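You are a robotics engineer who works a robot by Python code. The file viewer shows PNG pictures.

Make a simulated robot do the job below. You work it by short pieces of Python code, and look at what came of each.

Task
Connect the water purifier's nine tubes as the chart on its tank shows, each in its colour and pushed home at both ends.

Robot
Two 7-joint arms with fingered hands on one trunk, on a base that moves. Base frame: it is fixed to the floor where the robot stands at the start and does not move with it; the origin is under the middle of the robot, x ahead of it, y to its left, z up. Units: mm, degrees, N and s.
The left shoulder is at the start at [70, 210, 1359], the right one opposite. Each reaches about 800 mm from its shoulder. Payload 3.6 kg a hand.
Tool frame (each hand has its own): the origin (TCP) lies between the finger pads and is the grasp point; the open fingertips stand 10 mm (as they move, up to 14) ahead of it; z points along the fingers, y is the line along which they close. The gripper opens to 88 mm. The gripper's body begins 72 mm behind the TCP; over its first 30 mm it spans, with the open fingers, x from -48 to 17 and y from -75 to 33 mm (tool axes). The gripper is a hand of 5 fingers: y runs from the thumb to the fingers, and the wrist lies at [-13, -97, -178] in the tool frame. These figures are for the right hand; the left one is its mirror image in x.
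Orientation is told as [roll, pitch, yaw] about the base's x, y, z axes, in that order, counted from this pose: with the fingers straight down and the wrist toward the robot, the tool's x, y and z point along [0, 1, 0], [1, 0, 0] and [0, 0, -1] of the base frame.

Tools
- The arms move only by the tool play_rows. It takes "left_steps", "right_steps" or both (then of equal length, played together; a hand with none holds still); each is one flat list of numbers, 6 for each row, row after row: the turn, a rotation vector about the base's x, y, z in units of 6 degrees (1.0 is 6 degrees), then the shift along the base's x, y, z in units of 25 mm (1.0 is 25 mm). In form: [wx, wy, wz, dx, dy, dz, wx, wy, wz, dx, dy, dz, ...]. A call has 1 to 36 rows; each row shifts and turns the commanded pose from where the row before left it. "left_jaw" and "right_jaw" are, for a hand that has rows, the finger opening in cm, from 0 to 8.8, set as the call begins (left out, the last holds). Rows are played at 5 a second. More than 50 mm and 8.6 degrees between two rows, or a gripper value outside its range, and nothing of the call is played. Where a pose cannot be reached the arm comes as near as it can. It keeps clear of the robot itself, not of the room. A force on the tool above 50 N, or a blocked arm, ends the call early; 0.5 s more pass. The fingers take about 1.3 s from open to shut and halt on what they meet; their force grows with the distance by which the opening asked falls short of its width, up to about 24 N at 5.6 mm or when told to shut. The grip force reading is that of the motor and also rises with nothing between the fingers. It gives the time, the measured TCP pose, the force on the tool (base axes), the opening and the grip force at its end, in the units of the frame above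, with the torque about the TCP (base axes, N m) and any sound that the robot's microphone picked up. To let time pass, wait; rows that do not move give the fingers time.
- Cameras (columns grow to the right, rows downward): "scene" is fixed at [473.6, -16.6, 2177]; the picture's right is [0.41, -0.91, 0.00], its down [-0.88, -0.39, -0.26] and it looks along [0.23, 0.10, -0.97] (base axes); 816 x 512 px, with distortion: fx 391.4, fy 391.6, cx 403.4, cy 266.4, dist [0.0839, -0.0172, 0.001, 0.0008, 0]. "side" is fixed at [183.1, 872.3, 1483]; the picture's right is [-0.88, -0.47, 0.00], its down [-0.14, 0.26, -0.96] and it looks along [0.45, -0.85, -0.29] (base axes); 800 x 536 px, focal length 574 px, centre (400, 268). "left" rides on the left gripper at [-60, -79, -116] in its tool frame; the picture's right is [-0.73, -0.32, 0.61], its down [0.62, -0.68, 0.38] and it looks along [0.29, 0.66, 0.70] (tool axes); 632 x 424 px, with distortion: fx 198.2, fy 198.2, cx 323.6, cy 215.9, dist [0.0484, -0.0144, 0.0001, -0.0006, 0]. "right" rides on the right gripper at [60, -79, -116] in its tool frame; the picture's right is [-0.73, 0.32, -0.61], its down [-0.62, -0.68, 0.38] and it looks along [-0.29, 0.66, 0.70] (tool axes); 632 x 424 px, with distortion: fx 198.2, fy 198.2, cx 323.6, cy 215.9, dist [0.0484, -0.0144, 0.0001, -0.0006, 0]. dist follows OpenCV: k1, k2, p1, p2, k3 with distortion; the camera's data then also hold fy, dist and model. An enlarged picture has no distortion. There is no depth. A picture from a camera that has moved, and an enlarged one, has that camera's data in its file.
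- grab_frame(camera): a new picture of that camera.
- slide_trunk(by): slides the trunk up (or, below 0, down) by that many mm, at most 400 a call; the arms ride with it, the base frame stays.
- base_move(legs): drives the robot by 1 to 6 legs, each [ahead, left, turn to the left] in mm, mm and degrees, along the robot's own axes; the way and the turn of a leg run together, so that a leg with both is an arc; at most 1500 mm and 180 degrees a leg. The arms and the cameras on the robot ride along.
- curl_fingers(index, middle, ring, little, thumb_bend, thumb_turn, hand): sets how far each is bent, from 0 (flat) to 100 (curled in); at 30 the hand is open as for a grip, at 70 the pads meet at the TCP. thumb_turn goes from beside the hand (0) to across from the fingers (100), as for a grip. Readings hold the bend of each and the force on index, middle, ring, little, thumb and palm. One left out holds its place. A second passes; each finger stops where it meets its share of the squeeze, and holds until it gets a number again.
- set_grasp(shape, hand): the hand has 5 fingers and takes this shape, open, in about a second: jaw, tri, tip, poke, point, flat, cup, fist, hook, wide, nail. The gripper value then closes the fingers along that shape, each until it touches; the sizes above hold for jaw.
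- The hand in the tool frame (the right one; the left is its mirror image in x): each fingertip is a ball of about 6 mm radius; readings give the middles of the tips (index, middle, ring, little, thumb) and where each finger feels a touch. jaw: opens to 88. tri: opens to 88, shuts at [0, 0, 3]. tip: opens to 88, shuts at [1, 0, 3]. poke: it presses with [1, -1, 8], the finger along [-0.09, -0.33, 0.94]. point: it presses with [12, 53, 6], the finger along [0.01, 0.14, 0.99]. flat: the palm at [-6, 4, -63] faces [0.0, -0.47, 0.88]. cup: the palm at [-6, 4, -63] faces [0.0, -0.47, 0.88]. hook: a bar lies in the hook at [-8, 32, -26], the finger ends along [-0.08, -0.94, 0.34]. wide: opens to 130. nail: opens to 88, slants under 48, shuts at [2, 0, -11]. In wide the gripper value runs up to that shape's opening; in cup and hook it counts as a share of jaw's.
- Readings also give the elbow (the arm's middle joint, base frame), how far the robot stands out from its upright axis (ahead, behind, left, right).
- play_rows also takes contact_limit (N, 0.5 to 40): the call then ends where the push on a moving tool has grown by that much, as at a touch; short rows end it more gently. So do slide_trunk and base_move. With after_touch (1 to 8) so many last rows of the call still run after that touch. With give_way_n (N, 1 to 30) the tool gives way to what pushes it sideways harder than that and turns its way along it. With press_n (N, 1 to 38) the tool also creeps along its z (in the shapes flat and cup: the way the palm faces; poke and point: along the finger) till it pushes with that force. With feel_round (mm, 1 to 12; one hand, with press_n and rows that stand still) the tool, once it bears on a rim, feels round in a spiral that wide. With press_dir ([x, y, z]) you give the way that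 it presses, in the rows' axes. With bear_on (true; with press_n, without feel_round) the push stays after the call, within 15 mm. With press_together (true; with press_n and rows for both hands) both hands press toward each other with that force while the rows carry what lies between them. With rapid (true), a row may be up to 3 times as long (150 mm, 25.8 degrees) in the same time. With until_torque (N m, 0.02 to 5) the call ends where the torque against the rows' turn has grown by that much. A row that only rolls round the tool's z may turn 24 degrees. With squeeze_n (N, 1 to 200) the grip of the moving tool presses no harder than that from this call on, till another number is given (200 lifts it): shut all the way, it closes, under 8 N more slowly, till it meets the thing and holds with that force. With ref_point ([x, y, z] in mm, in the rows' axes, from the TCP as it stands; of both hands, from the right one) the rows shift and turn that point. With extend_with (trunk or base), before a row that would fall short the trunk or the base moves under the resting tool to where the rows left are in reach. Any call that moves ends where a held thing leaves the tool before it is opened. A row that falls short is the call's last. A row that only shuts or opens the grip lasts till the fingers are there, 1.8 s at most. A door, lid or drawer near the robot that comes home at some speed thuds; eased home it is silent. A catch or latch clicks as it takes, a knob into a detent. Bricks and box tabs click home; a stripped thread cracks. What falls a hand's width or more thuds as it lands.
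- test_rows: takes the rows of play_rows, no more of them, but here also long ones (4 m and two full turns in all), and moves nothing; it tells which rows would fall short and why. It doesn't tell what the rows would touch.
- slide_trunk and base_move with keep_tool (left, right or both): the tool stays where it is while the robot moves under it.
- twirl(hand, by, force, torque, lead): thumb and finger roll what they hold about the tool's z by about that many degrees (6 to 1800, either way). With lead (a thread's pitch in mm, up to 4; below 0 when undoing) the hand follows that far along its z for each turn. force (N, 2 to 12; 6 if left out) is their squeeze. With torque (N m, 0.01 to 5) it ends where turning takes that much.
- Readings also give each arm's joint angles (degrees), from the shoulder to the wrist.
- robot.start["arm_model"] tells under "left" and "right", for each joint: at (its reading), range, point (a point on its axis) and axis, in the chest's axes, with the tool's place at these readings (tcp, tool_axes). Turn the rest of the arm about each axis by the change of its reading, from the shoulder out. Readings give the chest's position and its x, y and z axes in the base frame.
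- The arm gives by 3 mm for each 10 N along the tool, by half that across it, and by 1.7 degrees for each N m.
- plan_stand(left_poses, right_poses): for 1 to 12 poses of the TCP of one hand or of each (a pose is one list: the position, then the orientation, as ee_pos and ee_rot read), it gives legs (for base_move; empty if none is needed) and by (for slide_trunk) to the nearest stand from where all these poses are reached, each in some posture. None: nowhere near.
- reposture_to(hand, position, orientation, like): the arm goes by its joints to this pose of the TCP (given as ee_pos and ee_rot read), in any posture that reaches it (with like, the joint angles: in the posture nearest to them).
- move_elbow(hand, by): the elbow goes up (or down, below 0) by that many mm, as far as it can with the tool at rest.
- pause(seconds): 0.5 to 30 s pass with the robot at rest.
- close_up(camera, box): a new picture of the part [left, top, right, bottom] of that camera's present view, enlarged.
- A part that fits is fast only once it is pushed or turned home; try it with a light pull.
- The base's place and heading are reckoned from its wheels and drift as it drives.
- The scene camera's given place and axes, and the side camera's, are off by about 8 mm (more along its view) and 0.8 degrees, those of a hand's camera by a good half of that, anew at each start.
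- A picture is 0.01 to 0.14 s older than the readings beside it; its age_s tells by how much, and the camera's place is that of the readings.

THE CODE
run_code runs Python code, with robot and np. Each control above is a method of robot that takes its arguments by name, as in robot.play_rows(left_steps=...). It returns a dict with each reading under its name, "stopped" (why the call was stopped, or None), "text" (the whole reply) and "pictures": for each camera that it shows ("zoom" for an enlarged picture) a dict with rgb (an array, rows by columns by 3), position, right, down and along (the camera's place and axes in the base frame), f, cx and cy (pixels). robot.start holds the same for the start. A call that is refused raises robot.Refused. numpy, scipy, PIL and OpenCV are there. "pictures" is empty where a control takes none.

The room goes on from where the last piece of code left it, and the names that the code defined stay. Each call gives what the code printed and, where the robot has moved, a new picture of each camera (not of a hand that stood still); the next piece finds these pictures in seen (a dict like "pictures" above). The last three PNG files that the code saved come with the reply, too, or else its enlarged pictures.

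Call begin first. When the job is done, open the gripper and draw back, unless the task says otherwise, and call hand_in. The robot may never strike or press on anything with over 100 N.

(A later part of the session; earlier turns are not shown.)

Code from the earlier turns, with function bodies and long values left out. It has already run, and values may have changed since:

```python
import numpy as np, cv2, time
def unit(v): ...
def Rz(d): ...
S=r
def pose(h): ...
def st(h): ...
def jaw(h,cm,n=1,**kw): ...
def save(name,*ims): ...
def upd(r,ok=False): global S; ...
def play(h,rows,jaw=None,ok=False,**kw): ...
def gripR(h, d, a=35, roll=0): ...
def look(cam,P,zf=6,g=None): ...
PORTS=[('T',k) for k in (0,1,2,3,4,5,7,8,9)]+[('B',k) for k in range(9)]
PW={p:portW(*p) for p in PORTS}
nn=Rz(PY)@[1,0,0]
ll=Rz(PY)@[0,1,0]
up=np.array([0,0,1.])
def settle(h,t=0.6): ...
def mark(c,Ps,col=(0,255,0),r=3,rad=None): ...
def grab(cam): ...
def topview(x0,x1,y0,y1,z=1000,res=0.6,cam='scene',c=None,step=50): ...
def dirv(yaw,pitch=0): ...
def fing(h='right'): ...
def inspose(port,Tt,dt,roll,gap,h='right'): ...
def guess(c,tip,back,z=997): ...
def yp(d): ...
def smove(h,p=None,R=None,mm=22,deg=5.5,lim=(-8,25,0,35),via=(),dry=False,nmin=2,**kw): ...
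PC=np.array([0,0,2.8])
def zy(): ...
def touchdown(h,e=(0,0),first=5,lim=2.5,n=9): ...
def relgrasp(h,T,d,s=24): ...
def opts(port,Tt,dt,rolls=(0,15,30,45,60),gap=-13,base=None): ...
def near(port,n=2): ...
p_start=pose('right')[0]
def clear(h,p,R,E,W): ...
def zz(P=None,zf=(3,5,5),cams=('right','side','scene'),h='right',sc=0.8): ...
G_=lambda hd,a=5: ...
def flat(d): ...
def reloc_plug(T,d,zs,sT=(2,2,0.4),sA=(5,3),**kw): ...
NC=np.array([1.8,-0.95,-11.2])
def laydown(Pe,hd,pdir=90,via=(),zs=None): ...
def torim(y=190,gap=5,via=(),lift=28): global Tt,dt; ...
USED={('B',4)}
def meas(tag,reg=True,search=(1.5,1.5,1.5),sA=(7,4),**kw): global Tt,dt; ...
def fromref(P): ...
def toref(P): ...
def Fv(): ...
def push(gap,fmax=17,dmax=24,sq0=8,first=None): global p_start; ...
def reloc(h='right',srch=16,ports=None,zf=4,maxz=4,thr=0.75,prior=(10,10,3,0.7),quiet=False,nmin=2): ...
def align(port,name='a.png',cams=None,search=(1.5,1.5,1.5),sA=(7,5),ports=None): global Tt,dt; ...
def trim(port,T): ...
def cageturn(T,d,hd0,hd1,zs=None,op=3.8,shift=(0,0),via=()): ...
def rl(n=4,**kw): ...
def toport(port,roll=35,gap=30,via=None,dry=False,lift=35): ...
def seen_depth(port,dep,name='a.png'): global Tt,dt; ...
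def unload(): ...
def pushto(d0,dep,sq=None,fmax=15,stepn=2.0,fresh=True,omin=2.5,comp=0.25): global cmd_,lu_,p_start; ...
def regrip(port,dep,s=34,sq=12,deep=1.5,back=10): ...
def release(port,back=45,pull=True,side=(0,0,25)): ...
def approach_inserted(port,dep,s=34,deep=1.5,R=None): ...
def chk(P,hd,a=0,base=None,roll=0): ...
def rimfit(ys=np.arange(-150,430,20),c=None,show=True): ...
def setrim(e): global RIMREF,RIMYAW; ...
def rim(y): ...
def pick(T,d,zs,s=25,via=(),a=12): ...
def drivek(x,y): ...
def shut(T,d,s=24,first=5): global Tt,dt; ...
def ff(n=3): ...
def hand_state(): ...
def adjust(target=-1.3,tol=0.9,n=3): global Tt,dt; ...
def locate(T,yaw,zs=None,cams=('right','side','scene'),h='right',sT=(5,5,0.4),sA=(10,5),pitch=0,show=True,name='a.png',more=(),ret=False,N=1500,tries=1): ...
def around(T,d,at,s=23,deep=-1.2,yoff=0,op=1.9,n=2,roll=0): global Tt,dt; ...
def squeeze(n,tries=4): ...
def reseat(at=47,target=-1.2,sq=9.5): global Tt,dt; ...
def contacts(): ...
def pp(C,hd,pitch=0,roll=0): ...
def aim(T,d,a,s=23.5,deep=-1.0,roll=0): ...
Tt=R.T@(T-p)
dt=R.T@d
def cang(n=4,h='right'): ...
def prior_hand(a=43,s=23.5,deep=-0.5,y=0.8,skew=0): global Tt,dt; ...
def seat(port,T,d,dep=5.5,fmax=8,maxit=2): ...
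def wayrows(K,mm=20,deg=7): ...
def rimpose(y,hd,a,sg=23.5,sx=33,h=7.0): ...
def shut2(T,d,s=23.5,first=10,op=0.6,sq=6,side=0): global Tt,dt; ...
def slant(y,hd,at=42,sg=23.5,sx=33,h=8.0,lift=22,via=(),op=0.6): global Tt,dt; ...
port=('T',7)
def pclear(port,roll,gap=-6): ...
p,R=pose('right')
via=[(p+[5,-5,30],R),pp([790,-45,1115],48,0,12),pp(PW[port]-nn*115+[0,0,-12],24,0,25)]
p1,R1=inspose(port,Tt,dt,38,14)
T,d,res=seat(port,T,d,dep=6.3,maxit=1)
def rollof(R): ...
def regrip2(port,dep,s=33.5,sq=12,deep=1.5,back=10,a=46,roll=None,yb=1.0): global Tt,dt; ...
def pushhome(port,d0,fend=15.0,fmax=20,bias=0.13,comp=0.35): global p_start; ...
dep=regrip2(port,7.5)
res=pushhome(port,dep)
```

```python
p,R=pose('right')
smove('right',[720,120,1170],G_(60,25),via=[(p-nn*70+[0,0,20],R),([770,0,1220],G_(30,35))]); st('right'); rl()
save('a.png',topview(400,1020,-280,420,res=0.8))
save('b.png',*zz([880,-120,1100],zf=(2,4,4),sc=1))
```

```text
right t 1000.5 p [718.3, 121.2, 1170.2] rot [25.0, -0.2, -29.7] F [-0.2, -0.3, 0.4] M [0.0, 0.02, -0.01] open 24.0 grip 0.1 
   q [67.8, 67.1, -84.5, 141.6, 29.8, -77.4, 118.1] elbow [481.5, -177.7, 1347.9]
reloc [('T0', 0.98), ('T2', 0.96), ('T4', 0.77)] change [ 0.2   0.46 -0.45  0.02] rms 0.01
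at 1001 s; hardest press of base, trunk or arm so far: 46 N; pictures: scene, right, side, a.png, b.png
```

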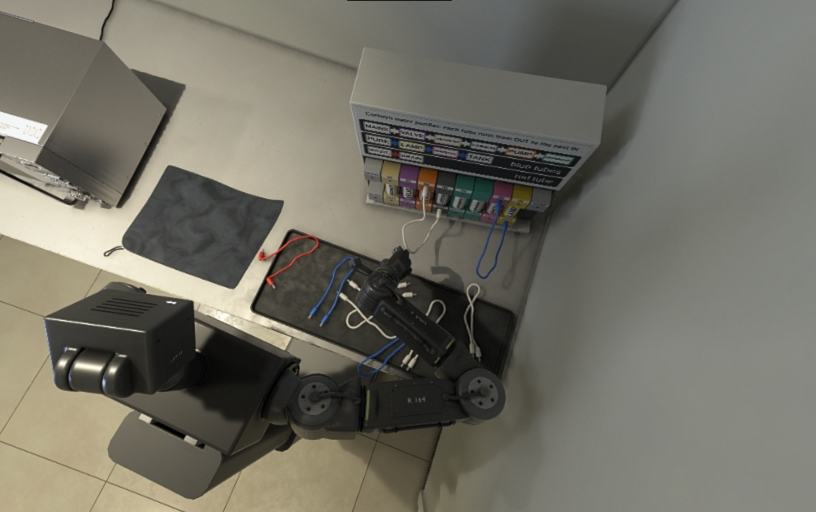

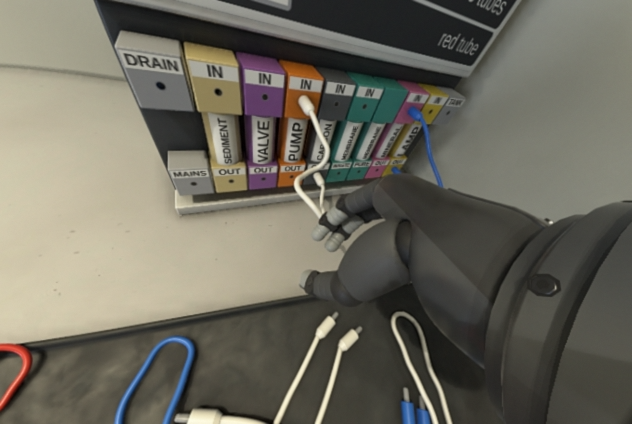

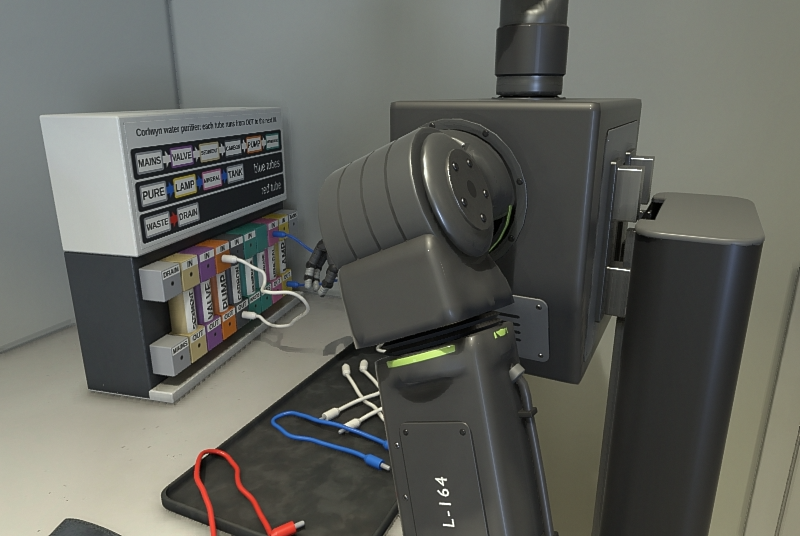

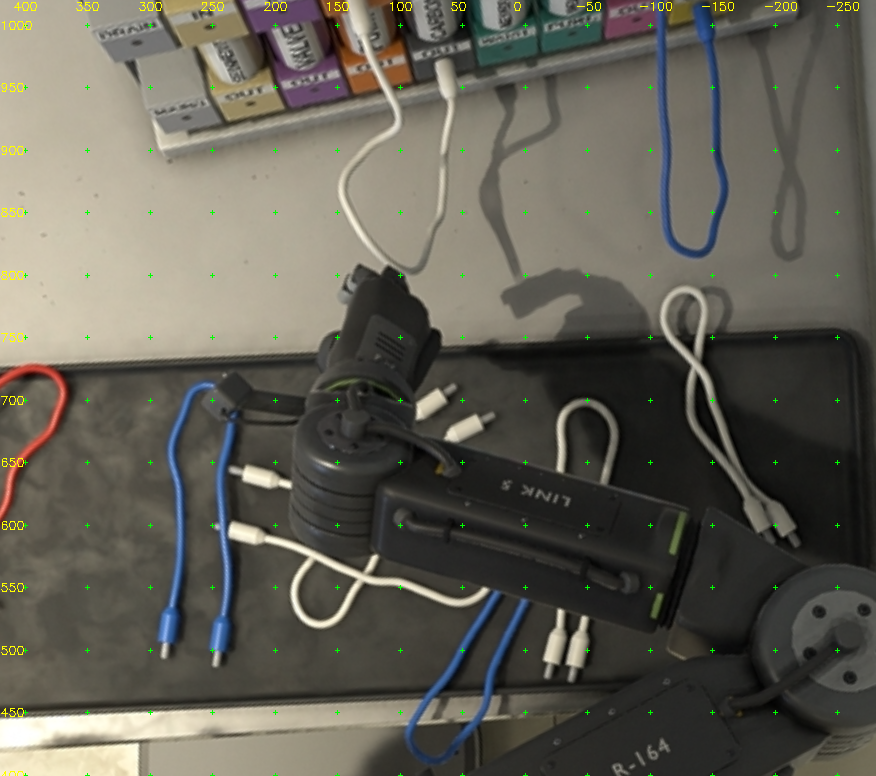

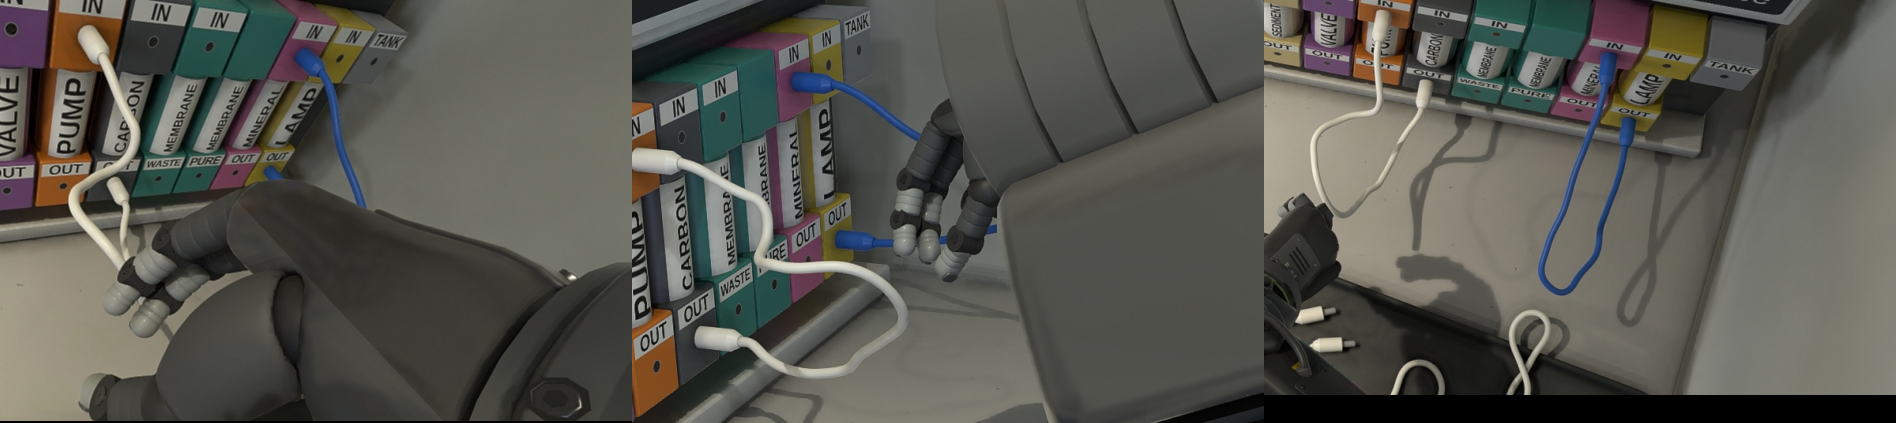

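```python
print(S['trunk travel left (down, up)'],S['chest position'],S['robot x, y, heading'],S['stands out'])
for b in (None,(230,309,0,1400),(170,340,0,1400),(107,389,0,1400)):
    chk([590,280,985],180,0,b); chk([750,-40,1000],35,0,b)
    chk([515,-3,985],-25,0,b); chk([515,-3,985],-25,20,b); chk([596,0,1001],-17,12,b)
prior_hand(46,23,0,1,-6)
opts(('B',7),Tt,dt,rolls=(-30,-20,-10,0,10),gap=-5)
opts(('T',9),Tt,dt,rolls=(0,15,30,45),gap=-5)
```

```text
[-936.0, 4.0] [281.7, 305.7, 1400.1] [282.2, 308.8, -0.7] [478.0, 267.0, 405.0, 543.0]
[590, 280, 985] 180 None [([71, 37, -118, 118, 53, -28, 4], [588, -74, 1303], 26), ([81, 31, -131, 118, -138, 20, -158], [614, -50, 1339], 14)]
[750, -40, 1000] 35 None [([91, 50, -137, 106, 40, -69, 135], [557, -133, 1384], 10), ([91, 50, -137, 106, -140, 69, -45], [557, -133, 1384], 10)]
[515, -3, 985] -25 None []
[515, -3, 985] -25 None []
[596, 0, 1001] -17 None []
[590, 280, 985] 180 (230, 309, 0, 1400) [([70, 38, -113, 110, 71, -28, -16], [541, -68, 1301], 34), ([50, 41, -88, 110, -112, 44, 154], [494, -78, 1238], 18)]
[750, -40, 1000] 35 (230, 309, 0, 1400) [([87, 48, -129, 95, 44, -66, 127], [521, -115, 1371], 15), ([87, 48, -129, 95, -136, 66, -53], [521, -115, 1371], 15)]
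[515, -3, 985] -25 (230, 309, 0, 1400) [([90, 45, -145, 122, 69, -80, -161], [528, -108, 1378], 1), ([90, 45, -145, 122, -111, 80, 19], [528, -108, 1378], 1)]
[515, -3, 985] -25 (230, 309, 0, 1400) []
[596, 0, 1001] -17 (230, 309, 0, 1400) []
[590, 280, 985] 180 (170, 340, 0, 1400) [([66, 40, -103, 98, 92, -34, -42], [471, -44, 1292], 44), ([51, 40, -82, 98, -97, 47, 137], [440, -46, 1244], 34)]
[750, -40, 1000] 35 (170, 340, 0, 1400) [([83, 44, -124, 77, 50, -59, 114], [475, -67, 1357], 22), ([83, 44, -124, 77, -130, 59, -66], [475, -67, 1357], 22)]
[515, -3, 985] -25 (170, 340, 0, 1400) [([94, 45, -146, 111, -106, 77, 6], [469, -77, 1391], 1)]
[515, -3, 985] -25 (170, 340, 0, 1400) []
[596, 0, 1001] -17 (170, 340, 0, 1400) [([96, 40, -145, 106, -114, 77, 8], [489, -53, 1401], 2)]
[590, 280, 985] 180 (107, 389, 0, 1400) [([71, 39, -105, 83, 115, -38, -66], [418, 8, 1307], 42), ([71, 39, -105, 83, -65, 38, 114], [418, 8, 1307], 42)]
[750, -40, 1000] 35 (107, 389, 0, 1400) [([75, 36, -112, 47, 59, -51, 91], [429, 19, 1322], 30), ([75, 36, -112, 47, -121, 51, -89], [429, 19, 1322], 30)]
[515, -3, 985] -25 (107, 389, 0, 1400) [([90, 49, -138, 96, 75, -79, 169], [395, -39, 1379], 2), ([93, 47, -143, 96, -103, 76, -10], [403, -32, 1388], 4)]
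[515, -3, 985] -25 (107, 389, 0, 1400) [([90, 48, -143, 106, 55, -79, -163], [395, -39, 1377], 2), ([90, 48, -143, 106, -125, 80, 17], [395, -39, 1377], 1)]
[596, 0, 1001] -17 (107, 389, 0, 1400) [([89, 45, -134, 90, 64, -78, 170], [411, -22, 1376], 2), ([92, 43, -138, 90, -114, 75, -9], [417, -15, 1385], 6)]
-30 [([28, 10, -6, 60, -69, -47, 127], [513, 41, 1145], 33), ([28, 10, -6, 60, 111, 47, -53], [513, 41, 1145], 33)]
-20 [([28, 11, -5, 65, -52, -48, 118], [512, 34, 1146], 33), ([28, 11, -5, 65, 128, 48, -62], [512, 34, 1146], 33)]
-10 [([28, 8, 3, 68, -40, -49, 106], [517, 45, 1147], 31), ([29, 4, 9, 68, 136, 45, -79], [520, 65, 1146], 27)]
0 [([30, 6, 10, 69, -30, -51, 96], [527, 54, 1152], 29), ([32, 2, 17, 69, 147, 49, -90], [531, 74, 1153], 17)]
10 [([34, 4, 17, 69, -21, -55, 88], [539, 60, 1161], 26), ([85, 42, -125, 69, -144, 45, -8], [587, -97, 1362], 20)]
0 [([85, 53, -101, 66, 35, -51, 141], [551, -137, 1377], 30), ([95, 51, -119, 66, -140, 47, -32], [559, -132, 1404], 24)]
15 [([91, 52, -107, 59, 61, -44, 129], [555, -135, 1394], 37), ([91, 52, -107, 59, -119, 44, -51], [555, -135, 1394], 37)]
30 [([92, 50, -108, 47, 92, -44, 110], [565, -125, 1397], 37), ([92, 50, -108, 47, -88, 44, -70], [565, -125, 1397], 37)]
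45 [([86, 21, 100, 19, -73, -63, 65], [620, -49, 1377], 17), ([86, 21, 100, 19, 107, 63, -115], [620, -49, 1377], 17)]
at 1001 s; hardest press of base, trunk or arm so far: 46 N; pictures: none, as the robot has not moved
```

```python
save('a.png',topview(470,740,190,330,z=zy()+3,res=0.4,step=20))
T,d=locate([495,286,1001],176,None,cams=('side','scene'),pitch=0,sT=(4,4,2),sA=(8,5),N=5000,name='b.png')
```

```text
fit T [ 493.56  288.01 1000.25] d [-0.99  0.15  0.  ] yaw 171.1 pitch 0.1 ['side 76/77/77', 'scene 66/68/77']
at 1001 s; hardest press of base, trunk or arm so far: 46 N; pictures: a.png, b.png
```

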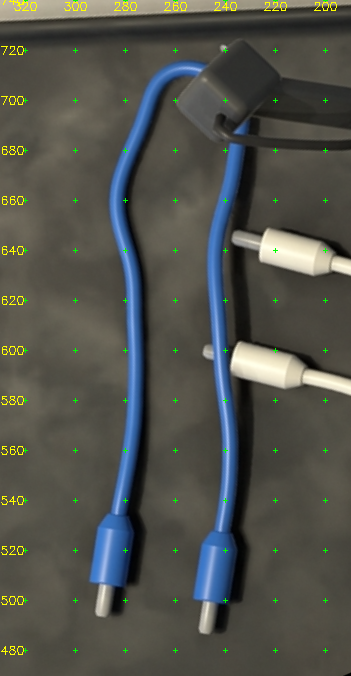

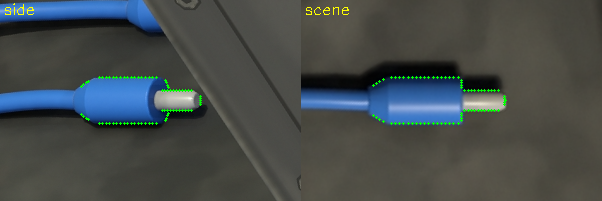

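```python
upd(robot.set_grasp(shape='nail',hand='right'))
via=[([660,190,1130],G_(105,8)),([610,255,1090],G_(155,0))]
R=G_(179,0); p=np.array([585,276.5,zy()+6])-R@NC+[0,0,43]
smove('right',p,R,via=via,dry=True); smove('right',p,R,via=via,jaw=1.8); st('right')
smove('right',p-[0,0,24],R)
save('a.png',*zz([585,276,1000],zf=(3,6,6)))
c=look('right',[585,276.5,zy()+3],4); save('b.png',mark(c,[np.array([585,276.5,zy()+3]),T,T-d*41]))
```

```text
rows 25 clear [ 34.   119.   164.86  63.3 ] margin 2 [  78.57   39.14 -119.15  125.34   53.57  -30.4     9.49] [ 591.78  -83.52 1335.53] every row is in reach
right t 1007.1 p [586.9, 278.2, 1029.9] rot [0.2, 0.2, 88.8] F [-0.5, 0.1, -0.3] M [-0.03, 0.01, -0.01] open 18.5 grip 0.0 
   q [76.5, 40.4, -117.1, 125.7, 54.3, -31.9, 7.5] elbow [587.7, -82.8, 1328.1]
at 1008 s; hardest press of base, trunk or arm so far: 46 N; pictures: scene, right, side, a.png, b.png
```

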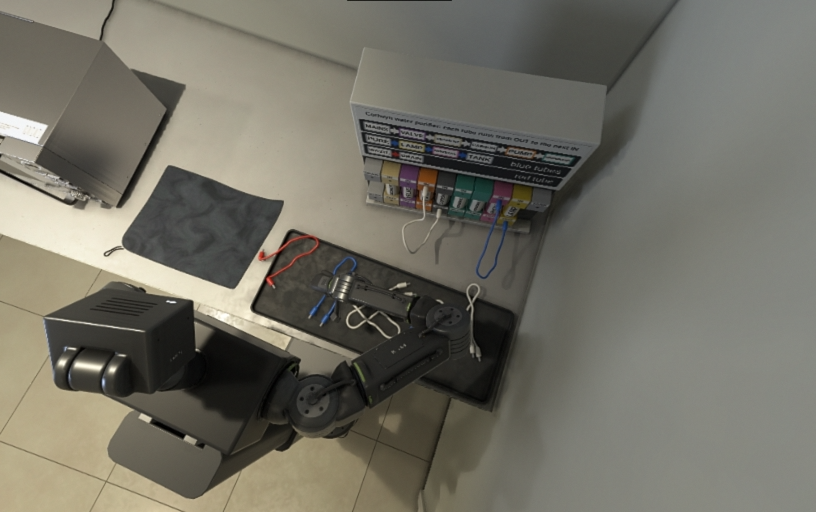

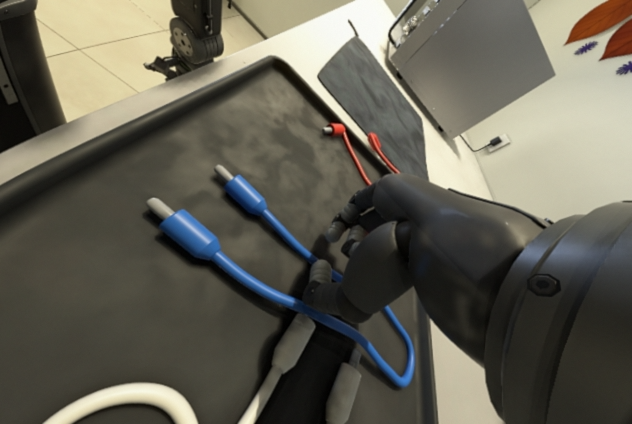

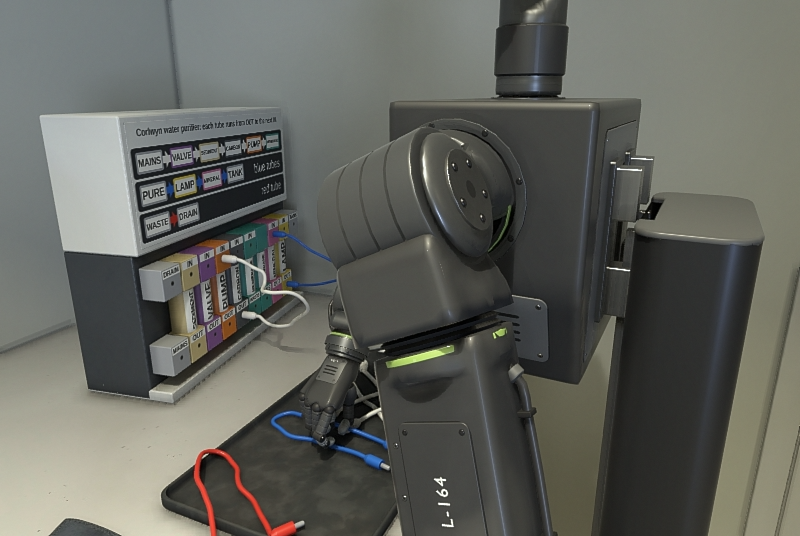

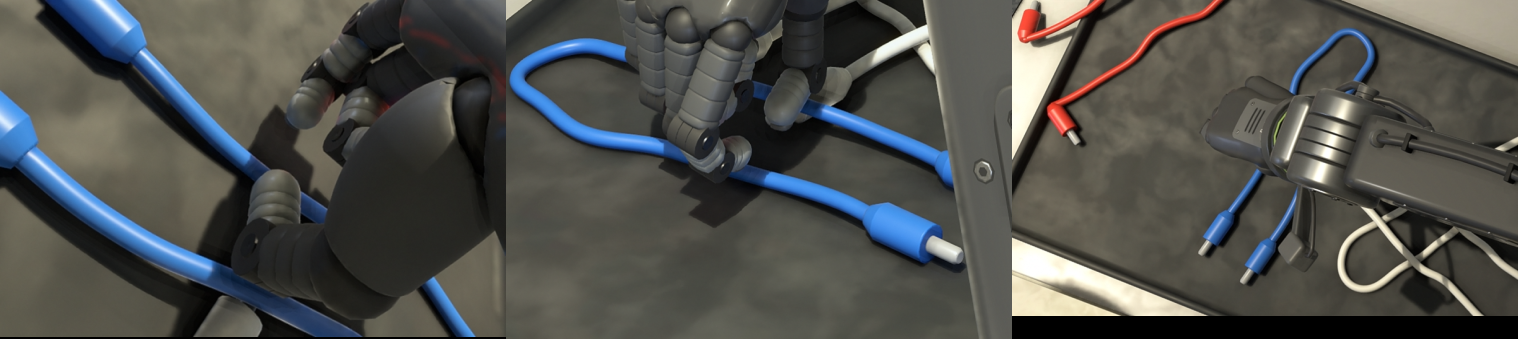

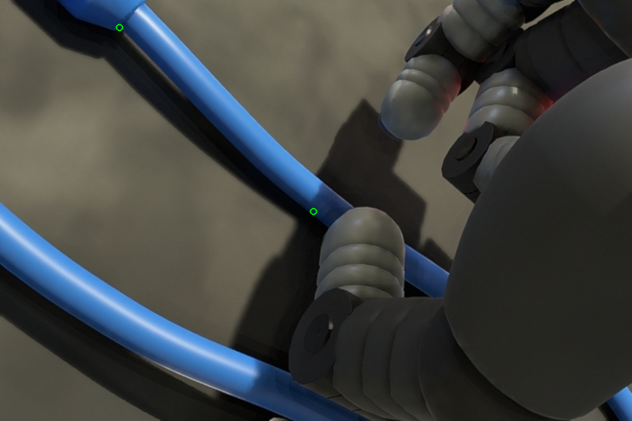

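```python
def ndown(P,zs,first=9):
    p,R=pose('right'); e=np.array([P[0],P[1],0])-(p+R@NC); touchdown('right',e[:2],first=first,lim=2.5)
    play('right',[[0]*6]*5,0,squeeze_n=5,press_n=3,press_dir=[0,0,-1]); fing()
ndown((585,279.5),zy())
p,R=pose('right'); smove('right',p+[0,0,40],R,mm=10); fing()
smove('right',[620,250,1170],G_(150,0),mm=18); fing(); settle('right',0.6)
p,R=pose('right'); save('a.png',*zz(p+[0,0,-90],zf=(1,2.2,3)))
```

```text
>> stopped in row 9 (right hand): the force on the tool changed by as much as was asked; the commanded pose now lies on the row's line, as far along as the tool got
  tips [[5.3, 1.5, -10.7], [-6.3, -3.3, -41.7], [2.6, -13.7, -11.6]] touch [[6.7, 3.4, -5.7]] f [0.4, 0.1, 0.1, 0.1, 0.0, 0.1] open 1.3 grip 5.4 t 1012.2
  tips [[6.5, 1.6, -10.6], [-6.5, -2.6, -48.6], [2.6, -13.7, -11.6]] touch [] f [0.1, 0.0, 0.0, 0.1, 0.0, 0.0] open 0.0 grip 5.1 t 1014.1
  tips [[6.5, 1.6, -10.6], [-6.5, -2.6, -48.6], [2.6, -13.7, -11.6]] touch [] f [0.1, 0.0, 0.0, 0.0, 0.0, 0.0] open 0.0 grip 4.9 t 1016.9
at 1018 s; hardest press of base, trunk or arm so far: 46 N; pictures: scene, right, side, a.png
```

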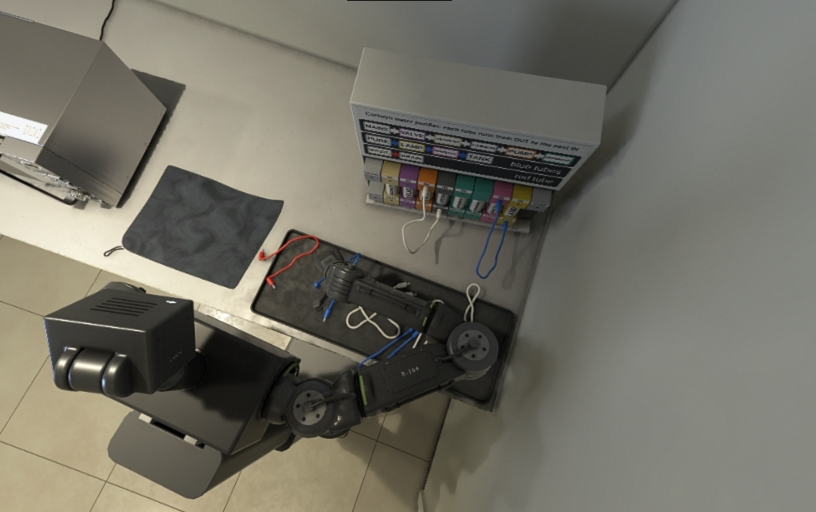

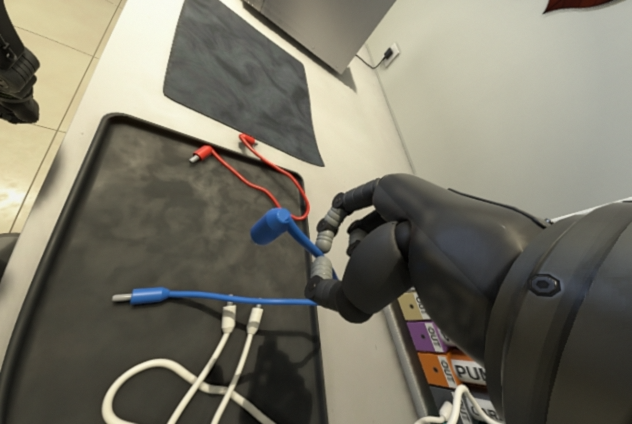

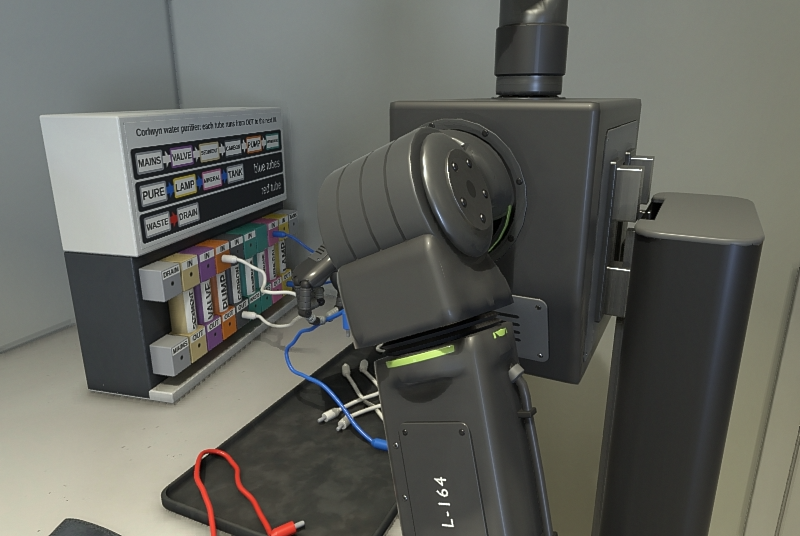

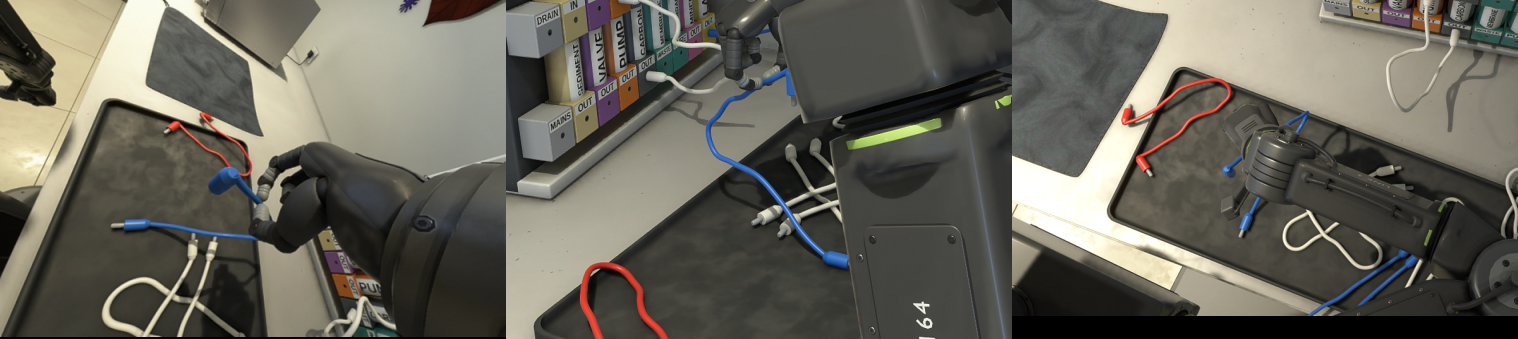

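```python
im=laydown((675,160),75,pdir=75,via=[([665,235,1150],G_(110,0))],zs=zy()+4); st('right')
upd(robot.set_grasp(shape='tri',hand='right')); jaw('right',2.2,2); rl()
save('a.png',*im); save('b.png',topview(440,820,-100,420,res=0.7))
```

```text
right t 1031.1 p [674.8, 159.2, 1078.2] rot [0.0, -0.1, -15.1] F [0.2, 0.5, 0.0] M [0.02, 0.0, -0.02] open 32.2 grip 0.0 
   q [102.7, 32.3, -138.7, 135.8, 33.2, -77.5, 135.2] elbow [615.7, -54.4, 1437.8]
reloc [('B0', 0.98), ('B1', 0.98), ('B2', 0.97), ('B3', 1.0)] change [ 0.06  0.15  1.61 -0.02] rms 0.02
at 1034 s; hardest press of base, trunk or arm so far: 46 N; pictures: scene, right, side, a.png, b.png
```

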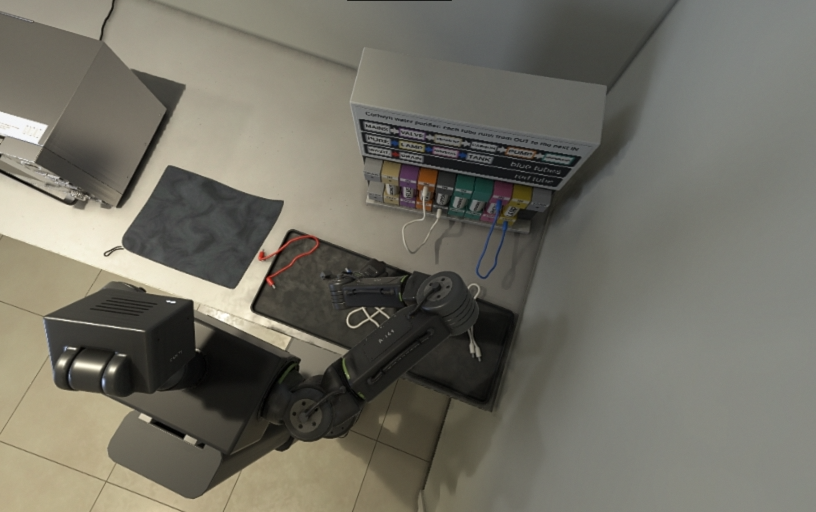

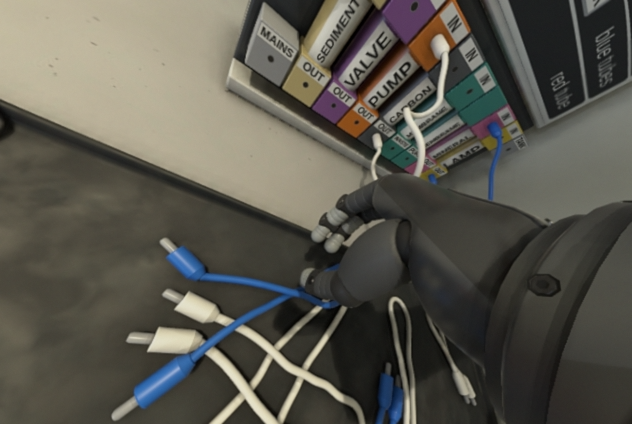

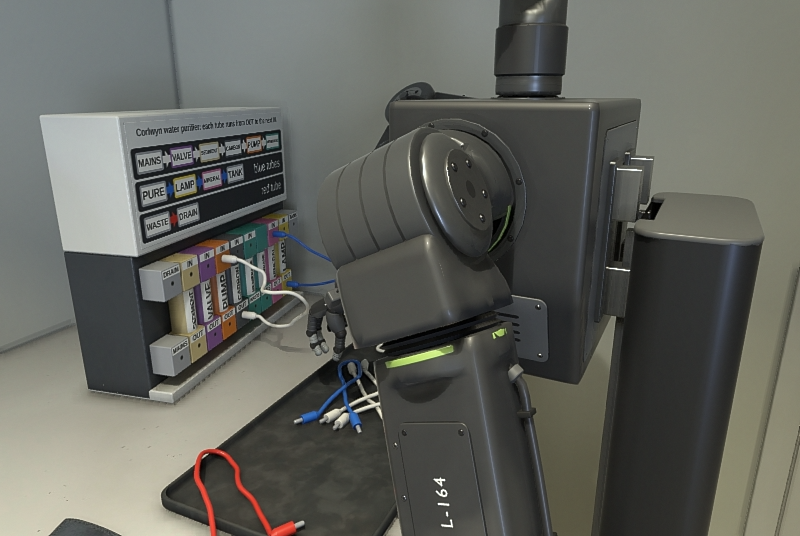

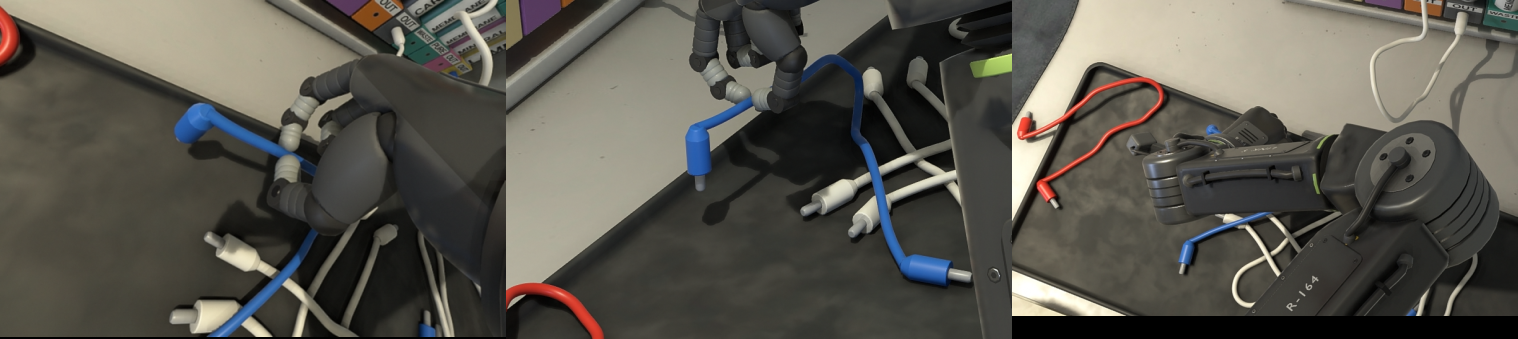

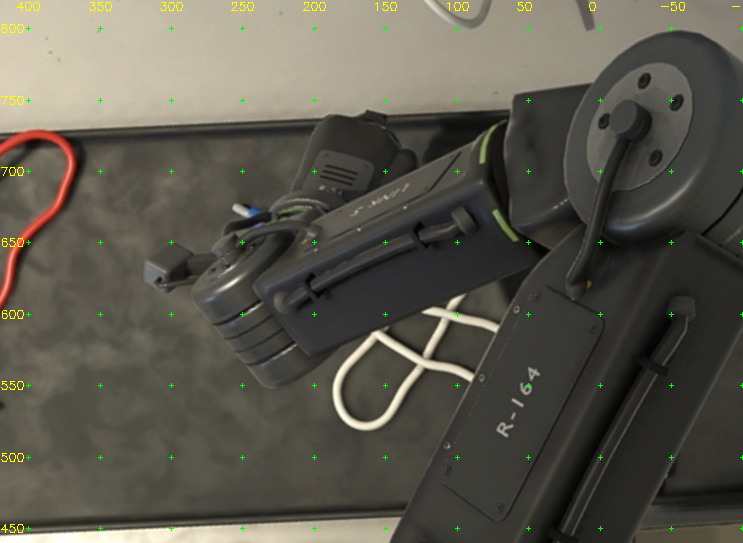

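```python
g=grab('right'); t,yw=guess(g,(163,240),(201,276),z=1001); print(t,yw)
T,d=locate(t,yw,None,cams=('right','side'),pitch=0,sT=(4,4,2),sA=(8,5),N=5000,name='b.png')
t,yw=guess(g,(165,292),(217,317),z=1001); Tw,dw=locate(t,yw,None,cams=('right','side'),pitch=0,sT=(4,4,2),sA=(8,5),N=5000,name='a.png')
chk(T-d*24,yp(d)[0],12); chk(rim(250)+[0,0,8],58,42); chk(rim(250)+[0,0,8],58,12)
print(Rz(-yp(d)[0])@(Tw-(T-d*23.5)))
```

```text
[ 675.69  255.56 1001.  ] 62.38601977809227
fit T [ 675.55  255.56 1002.04] d [0.47 0.88 0.01] yaw 61.6 pitch 0.3 ['right 75/75/75', 'side 76/77/77']
fit T [ 640.81  236.94 1001.97] d [0.24 0.97 0.01] yaw 76.1 pitch 0.3 ['right 66/77/77', 'side 67/70/77']
[ 664.15  234.44 1001.91] 61.64001611460771 None [([92, 9, -143, 123, 31, -79, 170], [654, 60, 1384], 2), ([92, 9, -143, 123, -149, 79, -10], [654, 60, 1384], 2)]
[ 729.81  250.   1015.71] 58 None [([51, 40, -101, 117, -11, -70, 151], [540, -82, 1234], 11)]
[ 729.81  250.   1015.71] 58 None [([93, 10, -137, 112, 39, -73, 160], [653, 55, 1394], 8), ([93, 10, -137, 112, -141, 73, -20], [653, 55, 1394], 8)]
[-9.39 21.72  0.07]
at 1034 s; hardest press of base, trunk or arm so far: 46 N; pictures: b.png, a.png
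```

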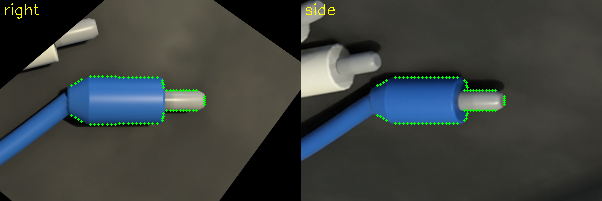

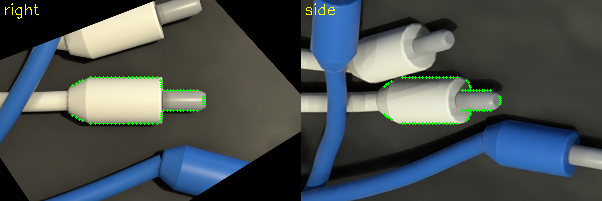

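```python
C=T-d*23.5
for b in (None,(230,309,0,1400),(200,345,0,1400),(230,390,0,1400)):
    chk(C,62,12,b); chk(C,68,12,b,roll=6); chk(rim(190)+[0,0,8],62,12,b); chk(rim(190)+[0,0,8],62,42,b)
prior_hand(46,23,0,1,-6)
for b in ((230,309,0,1400),(250,309,0,1400)): opts(('B',7),Tt,dt,rolls=(-10,0,10),gap=-5,base=b)
```

```text
[ 664.39  234.88 1001.91] 62 None [([92, 9, -143, 123, 31, -79, 170], [654, 59, 1384], 2), ([92, 9, -143, 123, -149, 79, -10], [654, 59, 1384], 2)]
[ 664.39  234.88 1001.91] 68 None [([88, 20, -137, 123, 28, -73, 155], [641, 4, 1369], 8), ([88, 20, -137, 123, -152, 73, -25], [641, 4, 1369], 8)]
[ 732.6   190.   1015.71] 62 None [([90, 27, -135, 117, 28, -71, 150], [630, -28, 1381], 10), ([90, 27, -135, 117, -152, 71, -30], [630, -28, 1381], 10)]
[ 732.6   190.   1015.71] 62 None [([43, 52, -90, 119, -12, -56, 143], [488, -133, 1244], 25)]
[ 664.39  234.88 1001.91] 62 (230, 309, 0, 1400) [([90, 16, -138, 116, 31, -74, 159], [601, 32, 1378], 7), ([90, 16, -138, 116, -149, 74, -21], [601, 32, 1378], 7)]
[ 664.39  234.88 1001.91] 68 (230, 309, 0, 1400) [([88, 24, -133, 116, 31, -66, 146], [590, -5, 1371], 14), ([88, 24, -133, 116, -149, 66, -34], [590, -5, 1371], 14)]
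[ 732.6   190.   1015.71] 62 (230, 309, 0, 1400) [([89, 28, -131, 108, 31, -65, 142], [581, -27, 1376], 16), ([89, 28, -131, 108, -149, 65, -38], [581, -27, 1376], 15)]
[ 732.6   190.   1015.71] 62 (230, 309, 0, 1400) [([42, 50, -83, 111, -6, -50, 136], [451, -117, 1239], 31)]
[ 664.39  234.88 1001.91] 62 (200, 345, 0, 1400) [([88, 25, -135, 113, 27, -70, 150], [556, 22, 1372], 11), ([88, 25, -135, 113, -153, 70, -30], [556, 22, 1372], 11)]
[ 664.39  234.88 1001.91] 68 (200, 345, 0, 1400) [([86, 32, -129, 112, 30, -62, 136], [541, -10, 1363], 18), ([86, 32, -129, 112, -150, 62, -44], [541, -10, 1363], 14)]
[ 732.6   190.   1015.71] 62 (200, 345, 0, 1400) [([86, 35, -126, 104, 30, -61, 132], [534, -23, 1365], 20), ([89, 33, -130, 104, -149, 59, -45], [540, -15, 1376], 15)]
[ 732.6   190.   1015.71] 62 (200, 345, 0, 1400) [([40, 52, -77, 105, -1, -41, 130], [413, -89, 1243], 39)]
[ 664.39  234.88 1001.91] 62 (230, 390, 0, 1400) [([86, 37, -135, 121, 19, -72, 147], [556, 11, 1360], 9), ([91, 32, -142, 121, -159, 70, -26], [571, 33, 1382], 5)]
[ 664.39  234.88 1001.91] 68 (230, 390, 0, 1400) [([83, 44, -128, 120, 23, -63, 132], [533, -17, 1352], 18), ([89, 40, -136, 120, -157, 61, -41], [550, 0, 1376], 7)]
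[ 732.6   190.   1015.71] 62 (230, 390, 0, 1400) [([83, 47, -123, 111, 24, -62, 128], [526, -27, 1355], 19), ([93, 40, -137, 111, -155, 58, -41], [548, -4, 1391], 9)]
[ 732.6   190.   1015.71] 62 (230, 390, 0, 1400) [([35, 61, -74, 110, -4, -37, 133], [407, -74, 1262], 34), ([85, 52, -139, 110, 160, 44, -1], [503, -49, 1361], 4)]
-10 [([41, 13, -8, 48, -39, -46, 118], [518, 32, 1191], 35), ([40, 9, 3, 48, 134, 42, -67], [520, 52, 1188], 30)]
0 [([42, 12, -1, 50, -28, -47, 107], [523, 34, 1196], 34), ([43, 3, 21, 50, 139, 41, -85], [531, 74, 1197], 25)]
10 [([61, 36, -72, 48, 25, -48, 139], [538, -58, 1279], 33), ([78, 35, -115, 48, -135, 39, -23], [560, -54, 1334], 29)]
-10 [([35, 12, -3, 58, -40, -47, 112], [517, 37, 1170], 34), ([35, 6, 8, 58, 134, 43, -74], [520, 62, 1167], 29)]
0 [([36, 10, 5, 59, -29, -49, 102], [523, 43, 1174], 32), ([39, 1, 22, 59, 142, 44, -90], [534, 84, 1177], 22)]
10 [([57, 40, -69, 58, 22, -52, 141], [539, -79, 1273], 29), ([82, 39, -120, 58, -139, 41, -16], [571, -74, 1348], 25)]
at 1034 s; hardest press of base, trunk or arm so far: 46 N; pictures: none, as the robot has not moved
```

```python
Tr=toref(T); drivek(228,309); settle('right')
reloc(srch=16,ports=[q for q in PORTS if q not in USED]); rl(); T=fromref(Tr)
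R=gripR('right',dirv(65),12,2); pg=T-d*23.5-R@PC
smove('right',pg+[0,0,19],R,via=[(pg+[0,0,45],R)],jaw=2.0,dry=True)
smove('right',pg+[0,0,19],R,via=[(pg+[0,0,45],R)],jaw=2.0); st('right'); rl()
T,d=reloc_plug(T,d,None,sT=(2,2,1.2),sA=(4,3),name='b.png'); print(relgrasp('right',T,d,23.5),zy())
```

```text
base [228.1, 310.3, -0.3]
right t 1036.3 p [677.4, 158.4, 1076.8] rot [0.0, 0.0, -15.1] F [0.2, 0.2, 0.0] M [0.03, 0.0, -0.01] open 23.6 grip 0.0 
   q [104.0, 32.0, -137.2, 125.7, 37.5, -69.3, 127.8] elbow [562.1, -51.1, 1444.1]
reloc [('T4', 0.76), ('T5', 0.96), ('T9', 0.99), ('B6', 0.97), ('B0', 0.99), ('B1', 0.99), ('B2', 0.97), ('B3', 0.99), ('B5', 0.97)] change [ 1.26 -0.98 -1.02  0.04] rms 0.06
reloc [('B0', 0.98), ('B1', 0.99), ('B2', 0.97), ('B3', 1.0)] change [ 0.1  -0.06 -0.1   0.02] rms 0.02
rows 7 clear [ 21.49 106.56 203.23 187.77] margin 6 [  88.42   22.81 -130.72  117.77   30.83  -73.73  147.53] [ 586.07   -6.01 1373.23] every row is in reach
right t 1038.8 p [667.0, 232.7, 1023.5] rot [11.9, 1.8, -25.1] F [0.3, 0.5, -0.1] M [-0.01, 0.02, -0.03] open 20.3 grip 0.0 
   q [88.3, 23.2, -130.3, 118.1, 30.7, -74.4, 147.2] elbow [584.0, -4.5, 1373.4]
reloc [('B2', 0.97), ('B3', 1.0)] change [-0.24 -0.18  1.3   0.  ] rms 0.01
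fit T [ 676.66  254.47 1002.38] d [0.48 0.88 0.  ] yaw 61.3 pitch 0.2 ['right 54/54/77', 'side 63/66/77', 'scene 0/0/73']
[-4.03 -1.29 18.07] 994.9882219662024
at 1039 s; hardest press of base, trunk or arm so far: 46 N; pictures: scene, right, left, side, b.png
```

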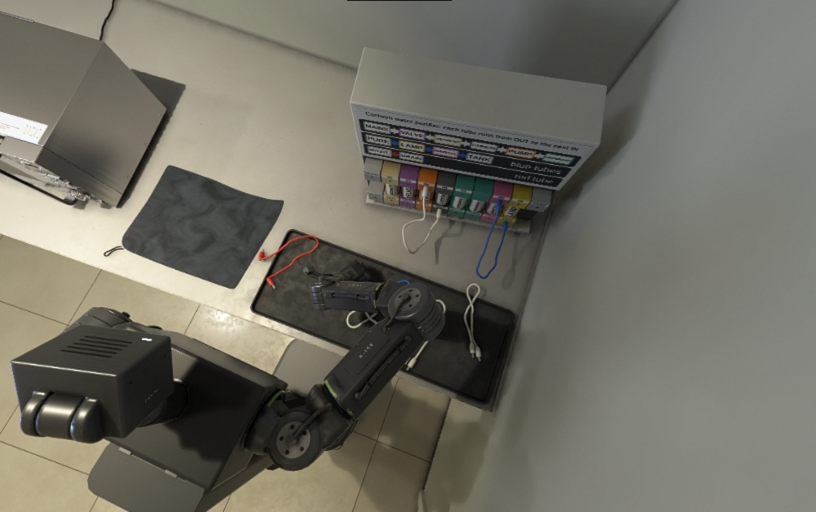

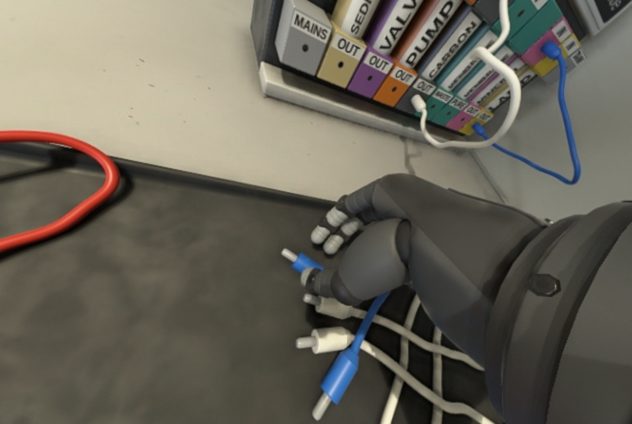

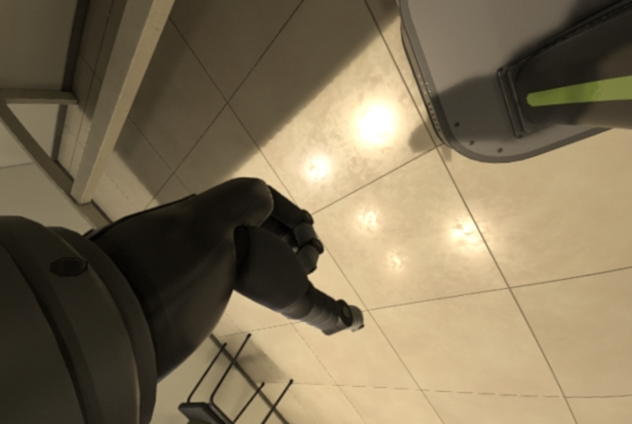

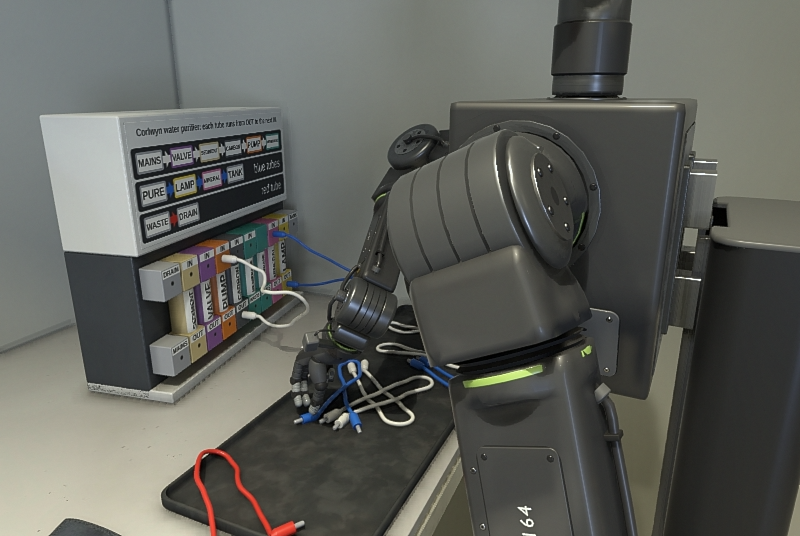

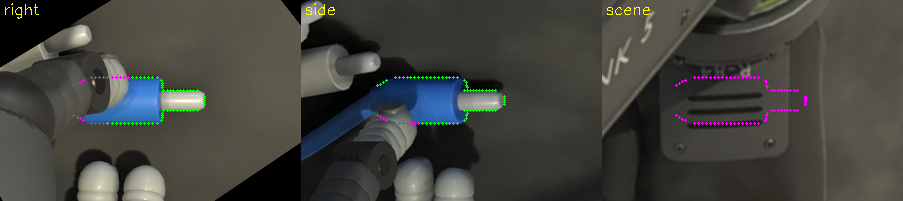

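```python
def firm(op=0.6,sq=11):
    play('right',[[0,0,0,0,0,1/25]]+[[0]*6]*3,op,squeeze_n=sq); cang(2)
    play('right',[[0,0,0,0,0,5/25]]*2+[[0]*6]); cang(2)
    im=meas('firm',search=(1.2,1.2,1.2),sA=(8,8)); print(np.round(hand_state(),1)); contacts(); return im
shut2(T,d,first=11)
slant(215,62)
A=cang(2)
if S['right_opening']>8 and A[1]<-15: im=firm()
else: im=meas('slant',search=(1.5,1.5,1.2),sA=(10,6)); print(np.round(hand_state(),1)); contacts()
save('a.png',im)
```

```text
>> stopped in row 7 (right hand): the force on the tool changed by as much as was asked; the commanded pose now lies on the row's line, as far along as the tool got
  rel at touch [-1.01  0.95  2.99] PCz-Cz 3.2
  tips [[7.1, 11.1, 3.3], [-7.2, 10.1, 3.1], [-0.2, -11.1, 2.3]] touch [[7.7, 6.0, 4.7], [-7.9, 7.4, 6.3], [0.5, -7.3, 3.4]] f [2.5, 5.0, 0.0, 0.0, 5.8, 0.0] open 11.1 grip 6.4 t 1042.8
  at rim I 3.0 M 3.0 T 7.7 o 10.8 t 1044.9 [-1.24  3.81  0.77]
  turned I 1.7 M 1.3 T 3.5 o 11.5 [-0.5, 0.4, 2.4] [ 0.48  1.86 -1.77]
  contact angles I 26 M -24 T -9 I 1.8 M 1.2 T 3.6 o 10.5 y [ 10.8  10.1 -11.8]
  contact angles I 19 M -18 T -6 I 2.2 M 1.8 T 3.9 o 11.5 y [ 10.8  10.1 -10.6]
  contact angles I 46 M -35 T 4 I 5.2 M 4.8 T 10.0 o 8.9 y [  9.5   8.8 -10. ]
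  contact angles I 53 M -40 T 5 I 4.9 M 5.0 T 9.8 o 8.9 y [  9.5   8.8 -10. ]
reloc [('B0', 0.99), ('B1', 0.99), ('B2', 0.97), ('B3', 0.99)] change [-0.77  1.75 -1.48 -0.02] rms 0.02
firm t 1049.9 grip 11.0 [4.9, 5.0, 0.0, 0.0, 9.8, 0.0]
fit T [ 749.78  247.53 1021.78] d [ 0.5   0.86 -0.08] yaw 60.0 pitch -4.6 ['right 35/35/73', 'side 45/49/77', 'scene 32/35/71']
  in hand: tip [17.42  1.44 21.29] a 46.7 skew 2.4 s 25.4 y 0.4 deep -0.0
[25.4 -0.5 46.7]
  tips: I s19.8 y8.9 up6.2 r10.8 ang35 | M s30.1 y8.6 up-5.9 r10.5 ang-35 | R s81.9 y-1.9 up24.1 r24.2 ang85 | L s91.9 y-2.9 up19.9 r20.1 ang82 | T s25.8 y-10.4 up1.9 r10.5 ang10
  touch: s19.2 y5.8 up2.8 ang26 | s29.7 y5.8 up-3.4 ang-31 | s25.8 y-5.7 up1.2 ang12
at 1051 s; hardest press of base, trunk or arm so far: 46 N; pictures: scene, right, side, a.png
```

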